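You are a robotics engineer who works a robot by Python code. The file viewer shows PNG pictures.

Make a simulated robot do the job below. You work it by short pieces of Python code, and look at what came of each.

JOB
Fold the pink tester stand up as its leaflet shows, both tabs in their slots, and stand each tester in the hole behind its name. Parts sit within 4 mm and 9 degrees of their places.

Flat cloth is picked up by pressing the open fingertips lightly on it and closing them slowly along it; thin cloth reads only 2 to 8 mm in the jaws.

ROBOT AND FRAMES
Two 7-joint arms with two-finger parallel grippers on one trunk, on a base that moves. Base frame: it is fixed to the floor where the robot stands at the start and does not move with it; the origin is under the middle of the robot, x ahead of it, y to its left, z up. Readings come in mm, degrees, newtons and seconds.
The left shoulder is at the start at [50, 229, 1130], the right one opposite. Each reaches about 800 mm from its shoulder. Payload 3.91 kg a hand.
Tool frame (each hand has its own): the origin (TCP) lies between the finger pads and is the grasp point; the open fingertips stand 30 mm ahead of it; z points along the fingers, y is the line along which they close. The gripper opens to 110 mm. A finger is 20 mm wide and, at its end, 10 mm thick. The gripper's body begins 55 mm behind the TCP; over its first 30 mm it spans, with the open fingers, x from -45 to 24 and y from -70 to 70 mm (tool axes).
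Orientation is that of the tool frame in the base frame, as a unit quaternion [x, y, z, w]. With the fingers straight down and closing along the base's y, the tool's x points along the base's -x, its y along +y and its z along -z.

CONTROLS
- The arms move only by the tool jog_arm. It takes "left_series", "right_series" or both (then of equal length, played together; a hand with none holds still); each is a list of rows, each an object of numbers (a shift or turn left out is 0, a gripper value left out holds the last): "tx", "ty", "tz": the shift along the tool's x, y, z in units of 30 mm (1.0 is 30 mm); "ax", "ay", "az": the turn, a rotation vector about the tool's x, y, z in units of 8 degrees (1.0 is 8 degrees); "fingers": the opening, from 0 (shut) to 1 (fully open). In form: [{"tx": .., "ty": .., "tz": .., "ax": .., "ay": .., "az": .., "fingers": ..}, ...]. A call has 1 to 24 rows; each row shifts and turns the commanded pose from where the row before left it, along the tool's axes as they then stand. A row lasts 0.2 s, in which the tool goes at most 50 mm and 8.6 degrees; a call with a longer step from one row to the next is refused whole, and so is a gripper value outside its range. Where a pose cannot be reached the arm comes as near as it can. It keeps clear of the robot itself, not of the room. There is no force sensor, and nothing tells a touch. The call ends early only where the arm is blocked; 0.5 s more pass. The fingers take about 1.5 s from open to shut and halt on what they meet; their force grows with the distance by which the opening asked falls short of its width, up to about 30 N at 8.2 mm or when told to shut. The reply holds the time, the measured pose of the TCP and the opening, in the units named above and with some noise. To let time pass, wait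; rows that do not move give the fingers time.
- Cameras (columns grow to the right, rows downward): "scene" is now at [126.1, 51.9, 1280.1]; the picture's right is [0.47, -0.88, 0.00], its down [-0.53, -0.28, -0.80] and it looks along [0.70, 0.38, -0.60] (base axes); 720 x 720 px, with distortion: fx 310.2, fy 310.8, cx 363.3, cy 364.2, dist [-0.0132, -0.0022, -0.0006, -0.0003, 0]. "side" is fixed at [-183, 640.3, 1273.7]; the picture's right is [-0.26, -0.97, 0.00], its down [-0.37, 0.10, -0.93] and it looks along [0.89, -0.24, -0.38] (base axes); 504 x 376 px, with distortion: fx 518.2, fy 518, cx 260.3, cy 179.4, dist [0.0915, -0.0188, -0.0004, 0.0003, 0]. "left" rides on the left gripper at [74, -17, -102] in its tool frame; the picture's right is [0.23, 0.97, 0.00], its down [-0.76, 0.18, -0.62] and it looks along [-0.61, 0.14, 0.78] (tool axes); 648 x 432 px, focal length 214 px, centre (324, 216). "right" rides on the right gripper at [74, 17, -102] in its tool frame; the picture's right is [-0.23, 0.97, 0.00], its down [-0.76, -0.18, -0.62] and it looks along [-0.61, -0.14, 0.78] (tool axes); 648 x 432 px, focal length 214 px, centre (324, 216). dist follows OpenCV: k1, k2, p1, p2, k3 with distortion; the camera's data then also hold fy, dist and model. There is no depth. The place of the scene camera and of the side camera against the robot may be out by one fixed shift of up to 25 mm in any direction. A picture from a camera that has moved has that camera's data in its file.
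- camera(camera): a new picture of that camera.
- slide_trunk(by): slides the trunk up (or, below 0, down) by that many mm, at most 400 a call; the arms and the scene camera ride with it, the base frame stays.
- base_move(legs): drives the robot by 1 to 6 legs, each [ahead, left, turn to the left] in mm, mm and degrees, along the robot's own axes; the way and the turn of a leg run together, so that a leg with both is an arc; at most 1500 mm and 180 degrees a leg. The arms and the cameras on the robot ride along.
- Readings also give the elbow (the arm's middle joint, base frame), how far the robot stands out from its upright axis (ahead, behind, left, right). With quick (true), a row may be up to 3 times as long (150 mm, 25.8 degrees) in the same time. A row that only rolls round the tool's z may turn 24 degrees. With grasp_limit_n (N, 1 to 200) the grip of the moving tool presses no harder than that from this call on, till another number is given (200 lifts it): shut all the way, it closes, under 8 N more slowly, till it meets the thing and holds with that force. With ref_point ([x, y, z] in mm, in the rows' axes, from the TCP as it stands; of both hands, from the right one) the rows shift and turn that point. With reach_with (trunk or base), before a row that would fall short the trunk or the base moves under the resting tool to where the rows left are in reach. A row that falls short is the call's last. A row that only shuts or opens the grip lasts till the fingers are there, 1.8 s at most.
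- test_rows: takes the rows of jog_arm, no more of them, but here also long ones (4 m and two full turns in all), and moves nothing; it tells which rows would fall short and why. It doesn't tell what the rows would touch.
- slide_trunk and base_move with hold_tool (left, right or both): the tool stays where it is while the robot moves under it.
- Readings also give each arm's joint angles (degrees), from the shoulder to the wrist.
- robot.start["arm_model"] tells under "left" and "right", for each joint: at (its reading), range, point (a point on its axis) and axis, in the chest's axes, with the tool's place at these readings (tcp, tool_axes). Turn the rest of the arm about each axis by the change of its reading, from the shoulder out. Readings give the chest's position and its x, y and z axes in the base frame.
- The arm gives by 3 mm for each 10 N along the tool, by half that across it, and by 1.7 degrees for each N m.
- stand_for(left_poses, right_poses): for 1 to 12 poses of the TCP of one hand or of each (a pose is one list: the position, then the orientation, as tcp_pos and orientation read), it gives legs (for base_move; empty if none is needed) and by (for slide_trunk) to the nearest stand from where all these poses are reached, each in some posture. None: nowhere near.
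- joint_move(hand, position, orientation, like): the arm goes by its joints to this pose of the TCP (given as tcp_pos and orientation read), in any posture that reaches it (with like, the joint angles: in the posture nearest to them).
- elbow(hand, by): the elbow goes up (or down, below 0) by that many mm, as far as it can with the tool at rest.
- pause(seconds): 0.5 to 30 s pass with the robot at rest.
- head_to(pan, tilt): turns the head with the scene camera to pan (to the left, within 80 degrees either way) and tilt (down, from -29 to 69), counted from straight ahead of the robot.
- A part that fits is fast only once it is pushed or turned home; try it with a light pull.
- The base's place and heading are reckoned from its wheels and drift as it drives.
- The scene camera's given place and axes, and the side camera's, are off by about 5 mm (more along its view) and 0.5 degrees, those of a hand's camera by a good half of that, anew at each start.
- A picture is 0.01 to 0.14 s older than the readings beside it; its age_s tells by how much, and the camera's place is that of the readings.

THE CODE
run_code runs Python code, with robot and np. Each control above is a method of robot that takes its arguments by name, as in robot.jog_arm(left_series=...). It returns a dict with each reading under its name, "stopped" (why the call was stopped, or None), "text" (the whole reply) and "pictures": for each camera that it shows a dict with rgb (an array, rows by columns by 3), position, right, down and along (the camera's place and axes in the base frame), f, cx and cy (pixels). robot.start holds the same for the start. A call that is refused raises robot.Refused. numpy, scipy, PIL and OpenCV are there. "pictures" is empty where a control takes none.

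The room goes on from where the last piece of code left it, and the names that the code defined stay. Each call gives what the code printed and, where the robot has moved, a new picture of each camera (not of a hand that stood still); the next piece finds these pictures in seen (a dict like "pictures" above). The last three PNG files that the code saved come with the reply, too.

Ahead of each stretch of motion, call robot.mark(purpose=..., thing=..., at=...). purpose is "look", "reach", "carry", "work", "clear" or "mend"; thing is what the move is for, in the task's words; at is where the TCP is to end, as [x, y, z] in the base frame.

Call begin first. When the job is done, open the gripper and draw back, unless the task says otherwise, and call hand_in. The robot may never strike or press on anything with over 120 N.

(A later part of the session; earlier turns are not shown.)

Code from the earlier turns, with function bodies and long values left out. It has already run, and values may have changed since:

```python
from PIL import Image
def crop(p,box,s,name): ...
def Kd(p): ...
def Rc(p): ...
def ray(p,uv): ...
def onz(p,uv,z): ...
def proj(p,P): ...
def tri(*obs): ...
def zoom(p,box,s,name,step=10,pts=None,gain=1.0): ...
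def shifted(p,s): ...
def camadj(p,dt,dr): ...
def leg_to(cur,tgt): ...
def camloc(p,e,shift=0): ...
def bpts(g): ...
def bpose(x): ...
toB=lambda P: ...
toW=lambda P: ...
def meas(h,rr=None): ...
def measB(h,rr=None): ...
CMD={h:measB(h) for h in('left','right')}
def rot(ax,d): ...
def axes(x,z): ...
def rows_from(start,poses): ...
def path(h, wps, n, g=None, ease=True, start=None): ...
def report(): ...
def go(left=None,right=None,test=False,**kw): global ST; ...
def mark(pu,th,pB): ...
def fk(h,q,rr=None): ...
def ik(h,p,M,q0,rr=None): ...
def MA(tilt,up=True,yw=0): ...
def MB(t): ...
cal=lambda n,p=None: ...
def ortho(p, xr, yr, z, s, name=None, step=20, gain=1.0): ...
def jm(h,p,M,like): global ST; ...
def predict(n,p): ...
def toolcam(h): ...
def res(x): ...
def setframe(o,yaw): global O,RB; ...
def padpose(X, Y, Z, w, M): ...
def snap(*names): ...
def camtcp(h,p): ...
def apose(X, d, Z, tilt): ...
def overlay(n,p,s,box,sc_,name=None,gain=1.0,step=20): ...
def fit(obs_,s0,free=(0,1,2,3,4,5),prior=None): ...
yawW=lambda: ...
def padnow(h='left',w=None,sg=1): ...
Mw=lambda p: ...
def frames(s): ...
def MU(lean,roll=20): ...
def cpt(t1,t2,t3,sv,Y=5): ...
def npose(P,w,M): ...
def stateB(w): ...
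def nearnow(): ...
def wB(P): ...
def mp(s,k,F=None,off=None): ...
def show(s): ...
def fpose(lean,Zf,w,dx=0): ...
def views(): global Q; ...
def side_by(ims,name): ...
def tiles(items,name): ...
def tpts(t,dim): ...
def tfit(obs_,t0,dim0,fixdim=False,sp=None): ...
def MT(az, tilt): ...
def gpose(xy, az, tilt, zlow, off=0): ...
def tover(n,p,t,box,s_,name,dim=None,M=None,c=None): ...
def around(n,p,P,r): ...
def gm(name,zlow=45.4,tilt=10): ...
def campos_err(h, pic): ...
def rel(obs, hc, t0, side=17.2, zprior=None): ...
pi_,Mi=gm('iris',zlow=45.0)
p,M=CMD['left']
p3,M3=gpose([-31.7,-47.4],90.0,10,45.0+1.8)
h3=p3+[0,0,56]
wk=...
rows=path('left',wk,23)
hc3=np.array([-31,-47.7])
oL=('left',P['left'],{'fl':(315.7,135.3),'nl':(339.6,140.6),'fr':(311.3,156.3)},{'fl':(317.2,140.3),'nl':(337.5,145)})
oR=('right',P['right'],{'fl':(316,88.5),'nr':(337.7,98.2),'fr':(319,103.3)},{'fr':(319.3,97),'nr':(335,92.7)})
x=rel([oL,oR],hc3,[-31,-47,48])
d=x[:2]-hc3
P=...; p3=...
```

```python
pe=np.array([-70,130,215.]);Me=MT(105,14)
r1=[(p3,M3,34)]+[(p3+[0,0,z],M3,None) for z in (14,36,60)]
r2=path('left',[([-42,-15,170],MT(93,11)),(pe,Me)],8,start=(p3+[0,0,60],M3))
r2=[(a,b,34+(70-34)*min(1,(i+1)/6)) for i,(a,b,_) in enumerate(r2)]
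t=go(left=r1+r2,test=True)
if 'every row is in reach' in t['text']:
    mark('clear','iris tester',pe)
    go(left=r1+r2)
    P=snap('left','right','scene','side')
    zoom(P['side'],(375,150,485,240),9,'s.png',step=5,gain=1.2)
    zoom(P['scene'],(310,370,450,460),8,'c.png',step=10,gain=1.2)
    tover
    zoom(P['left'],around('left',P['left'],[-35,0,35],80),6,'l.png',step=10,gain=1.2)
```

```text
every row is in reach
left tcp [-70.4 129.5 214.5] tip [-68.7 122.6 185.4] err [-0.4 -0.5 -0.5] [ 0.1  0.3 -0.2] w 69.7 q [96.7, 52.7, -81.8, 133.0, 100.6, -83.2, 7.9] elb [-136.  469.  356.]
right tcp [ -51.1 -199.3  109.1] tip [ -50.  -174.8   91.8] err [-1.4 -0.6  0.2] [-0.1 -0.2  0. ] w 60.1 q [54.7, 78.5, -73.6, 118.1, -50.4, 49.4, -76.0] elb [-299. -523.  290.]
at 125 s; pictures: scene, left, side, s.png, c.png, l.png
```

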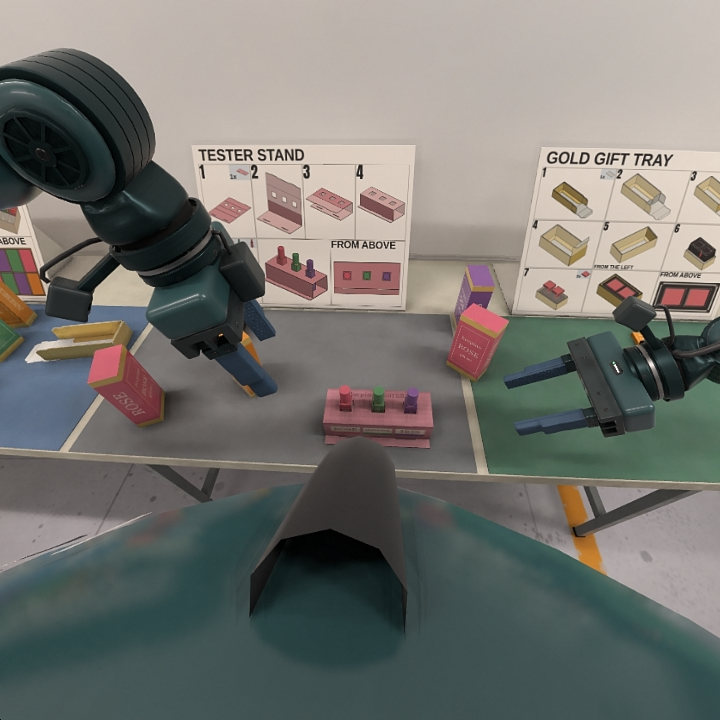

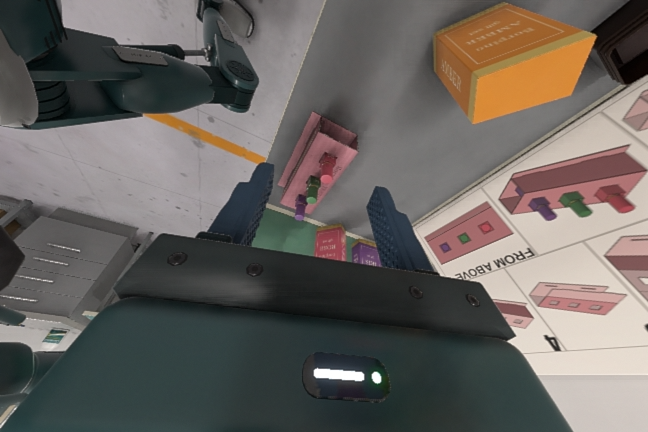

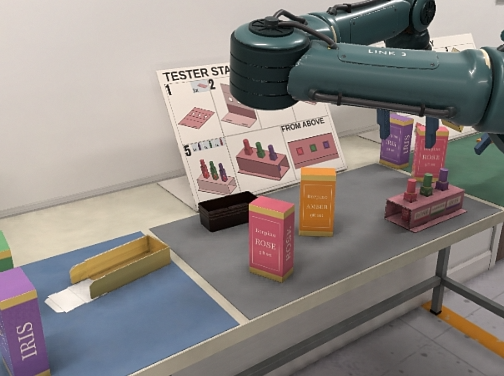

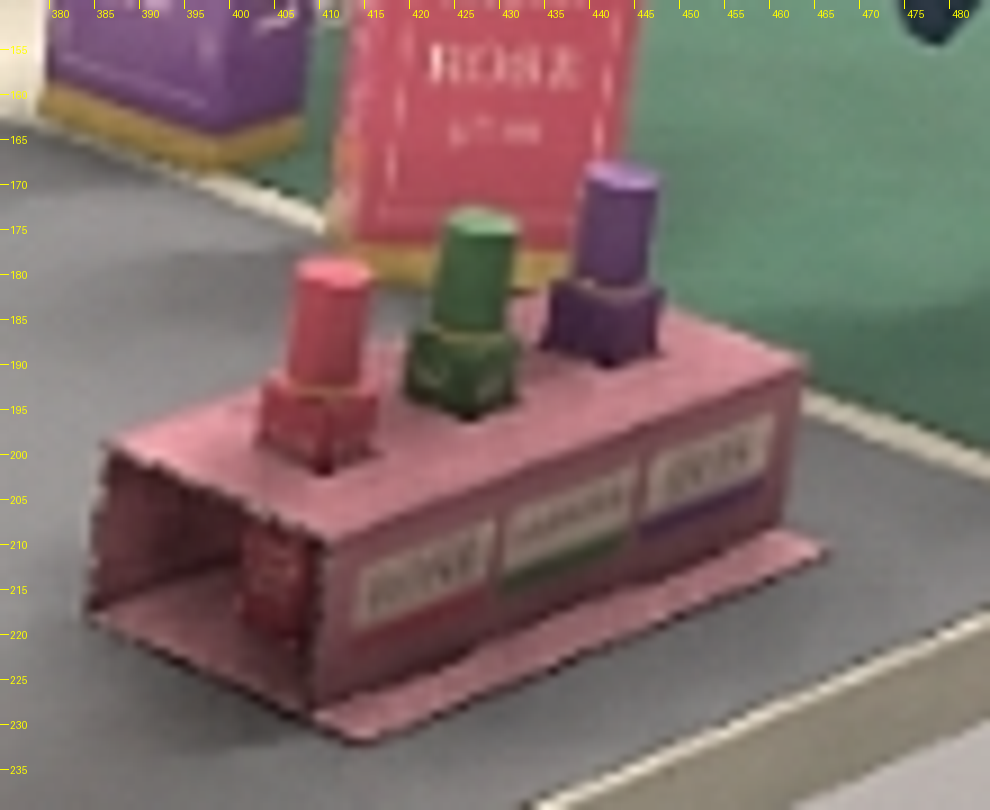

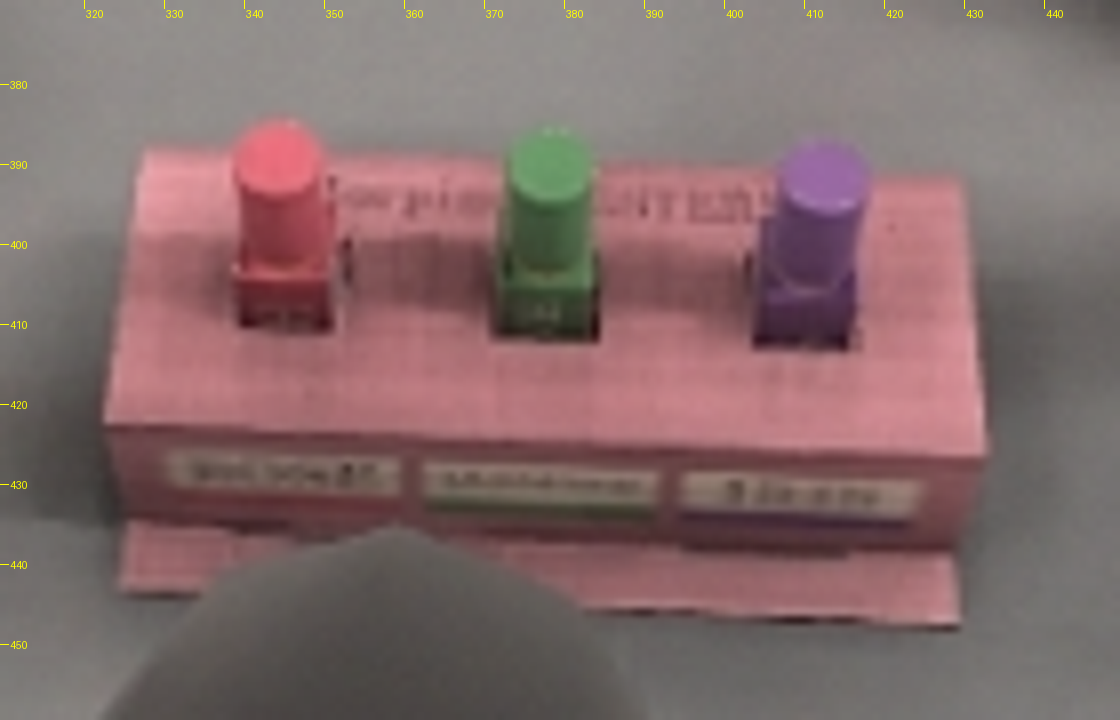

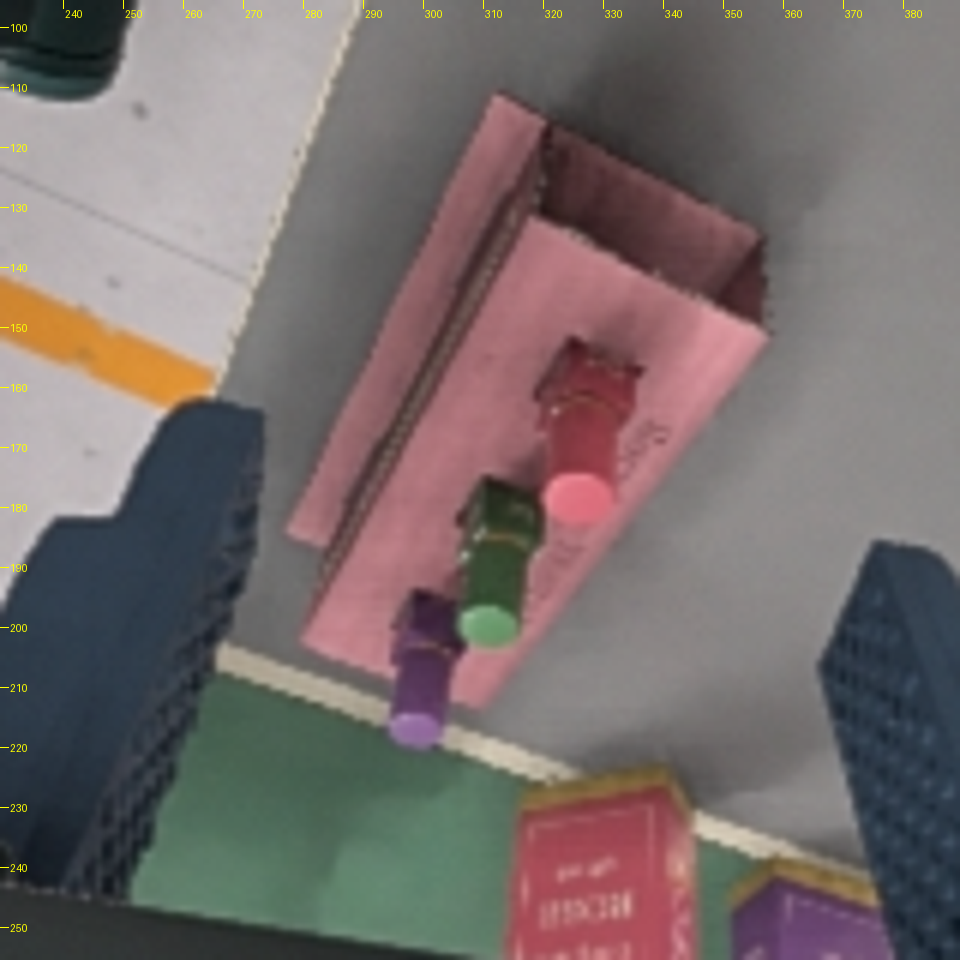

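```python
Pf=snap('left','right','scene','side')
zoom(Pf['right'],(275,0,385,160),7,'r.png',step=10,gain=1.2)
a=Image.fromarray(robot.start['pictures']['side']['rgb']);b=Image.fromarray(Pf['side']['rgb'])
im=Image.new('RGB',(1008,1504));im.paste(a.resize((1008,752),Image.BICUBIC),(0,0));im.paste(b.resize((1008,752),Image.BICUBIC),(0,752));im.save('cmp.png')
obs=[('left',Pf['left'],{'NL':(312,110.5),'NR':(277,183.7),'c1L_m':(357,134.5),'c2L':(358,151.5),'c3L':(317.7,131),'c3R':(279.5,202),'c2R':(309.5,213.5),'FL':(320,116)}),
     ('right',Pf['right'],{'NR':(302.5,151),'c1R_m':(361.5,136),'c2R':(361.7,110.3),'c3R':(305,125),'FR':(313,147.7)}),
     ('scene',Pf['scene'],{'c2L':(327.3,388),'c2R':(430,391.5),'c3L':(322.5,422),'c3R':(433,426.3),'NL':(324.3,443.3),'NR':(429.5,447.5),'FR':(428.5,438.5),'FL':(325.5,434.5)})]
sF=fit(obs,[-1,0,0.3,90,90,90])
qs={n:cal(n,Pf[n]) for n in Pf}
for nm,h,l,sc,sd in (('rose','h1',(326,178.6),(344.3,389.3),(411.6,179.7)),('jasmine','h2',(311,199.7),(378.3,390.3),(428,174.2)),('iris','h3',(299,217.3),(412.4,391.5),(443.6,169.1))):
    X,r=tri((qs['left'],l),(qs['scene'],sc),(qs['side'],sd))
    c=np.mean([mp(sF,h+k) for k in('nl','nr','fl','fr')],0)
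    print(nm,'cap top',toB(X).round(1),r,'hole',c.round(1))
```

```text
fit [-1.2 -0.   0.1 89.6 89.5 91.7  0.   0.   0. ] cost 5.7 n 21
rose cap top [-30.6  48.5  84. ] [0.7, 0.9, 0.2] hole [-31.1  47.8  43.6]
jasmine cap top [-30.4   0.7  84.2] [0.6, 0.6, 0.3] hole [-31.   -0.   43.6]
iris cap top [-30.2 -47.1  84.5] [1.1, 0.9, 0.3] hole [-31.  -47.8  43.6]
at 125 s; pictures: r.png, cmp.png
```

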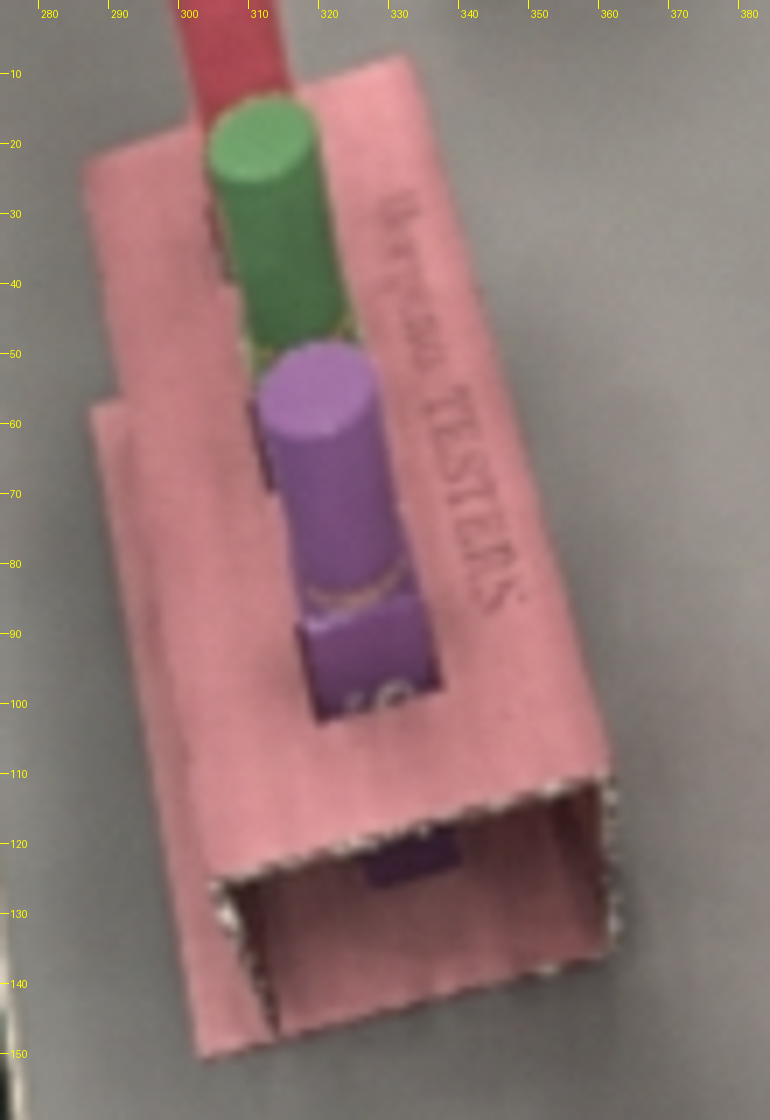

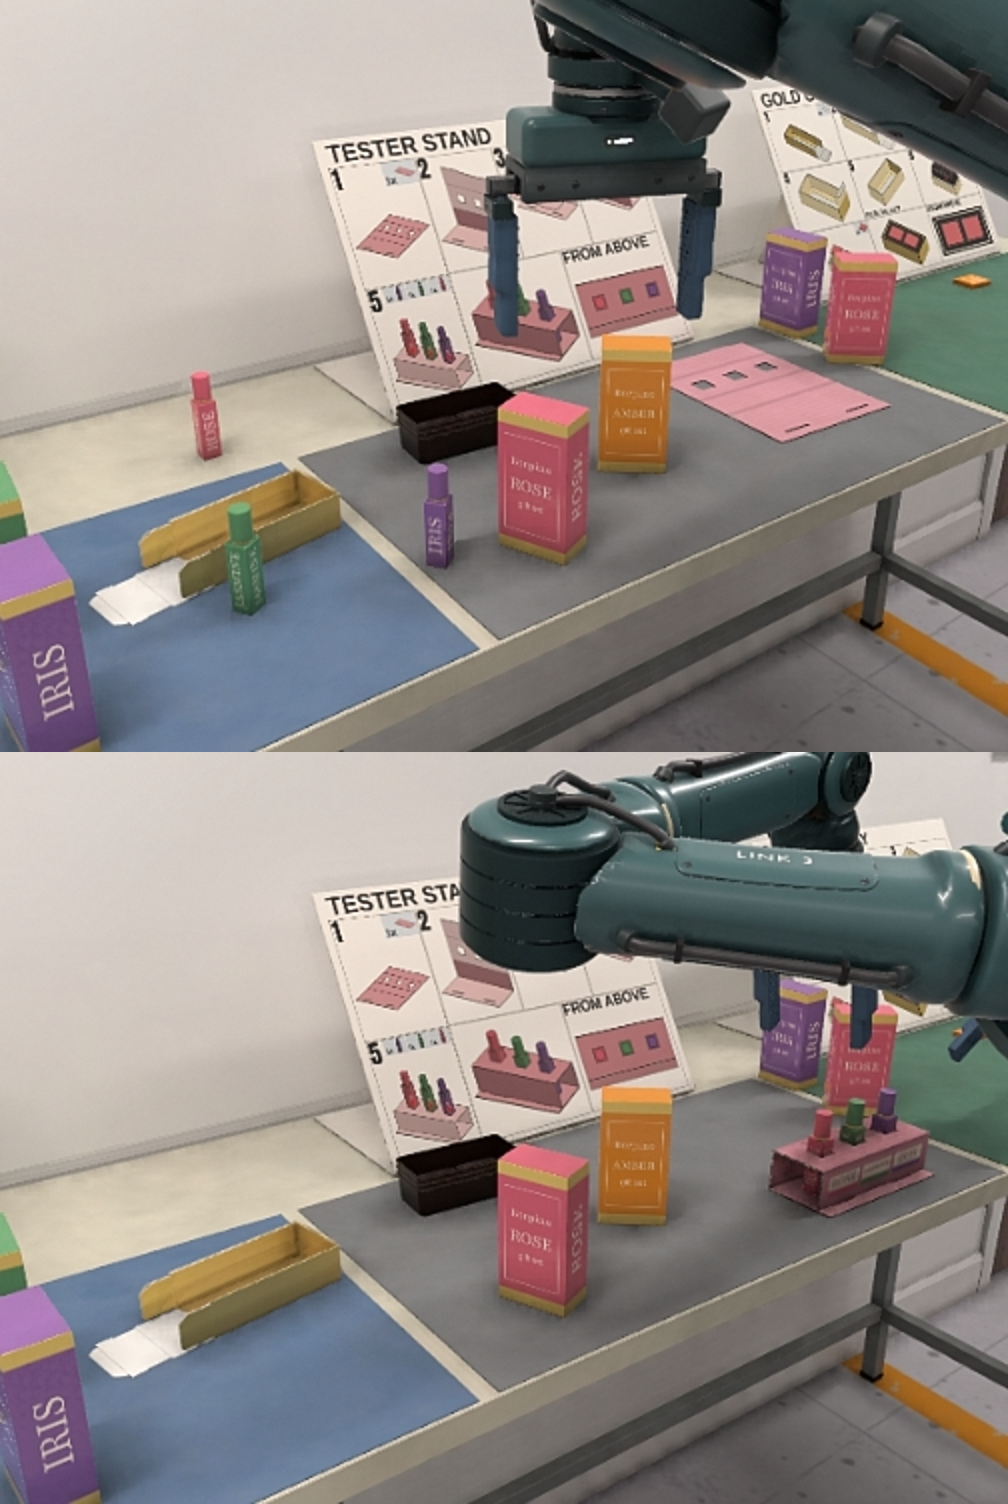

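Request:
hand_in()

```text
Handed in.
```

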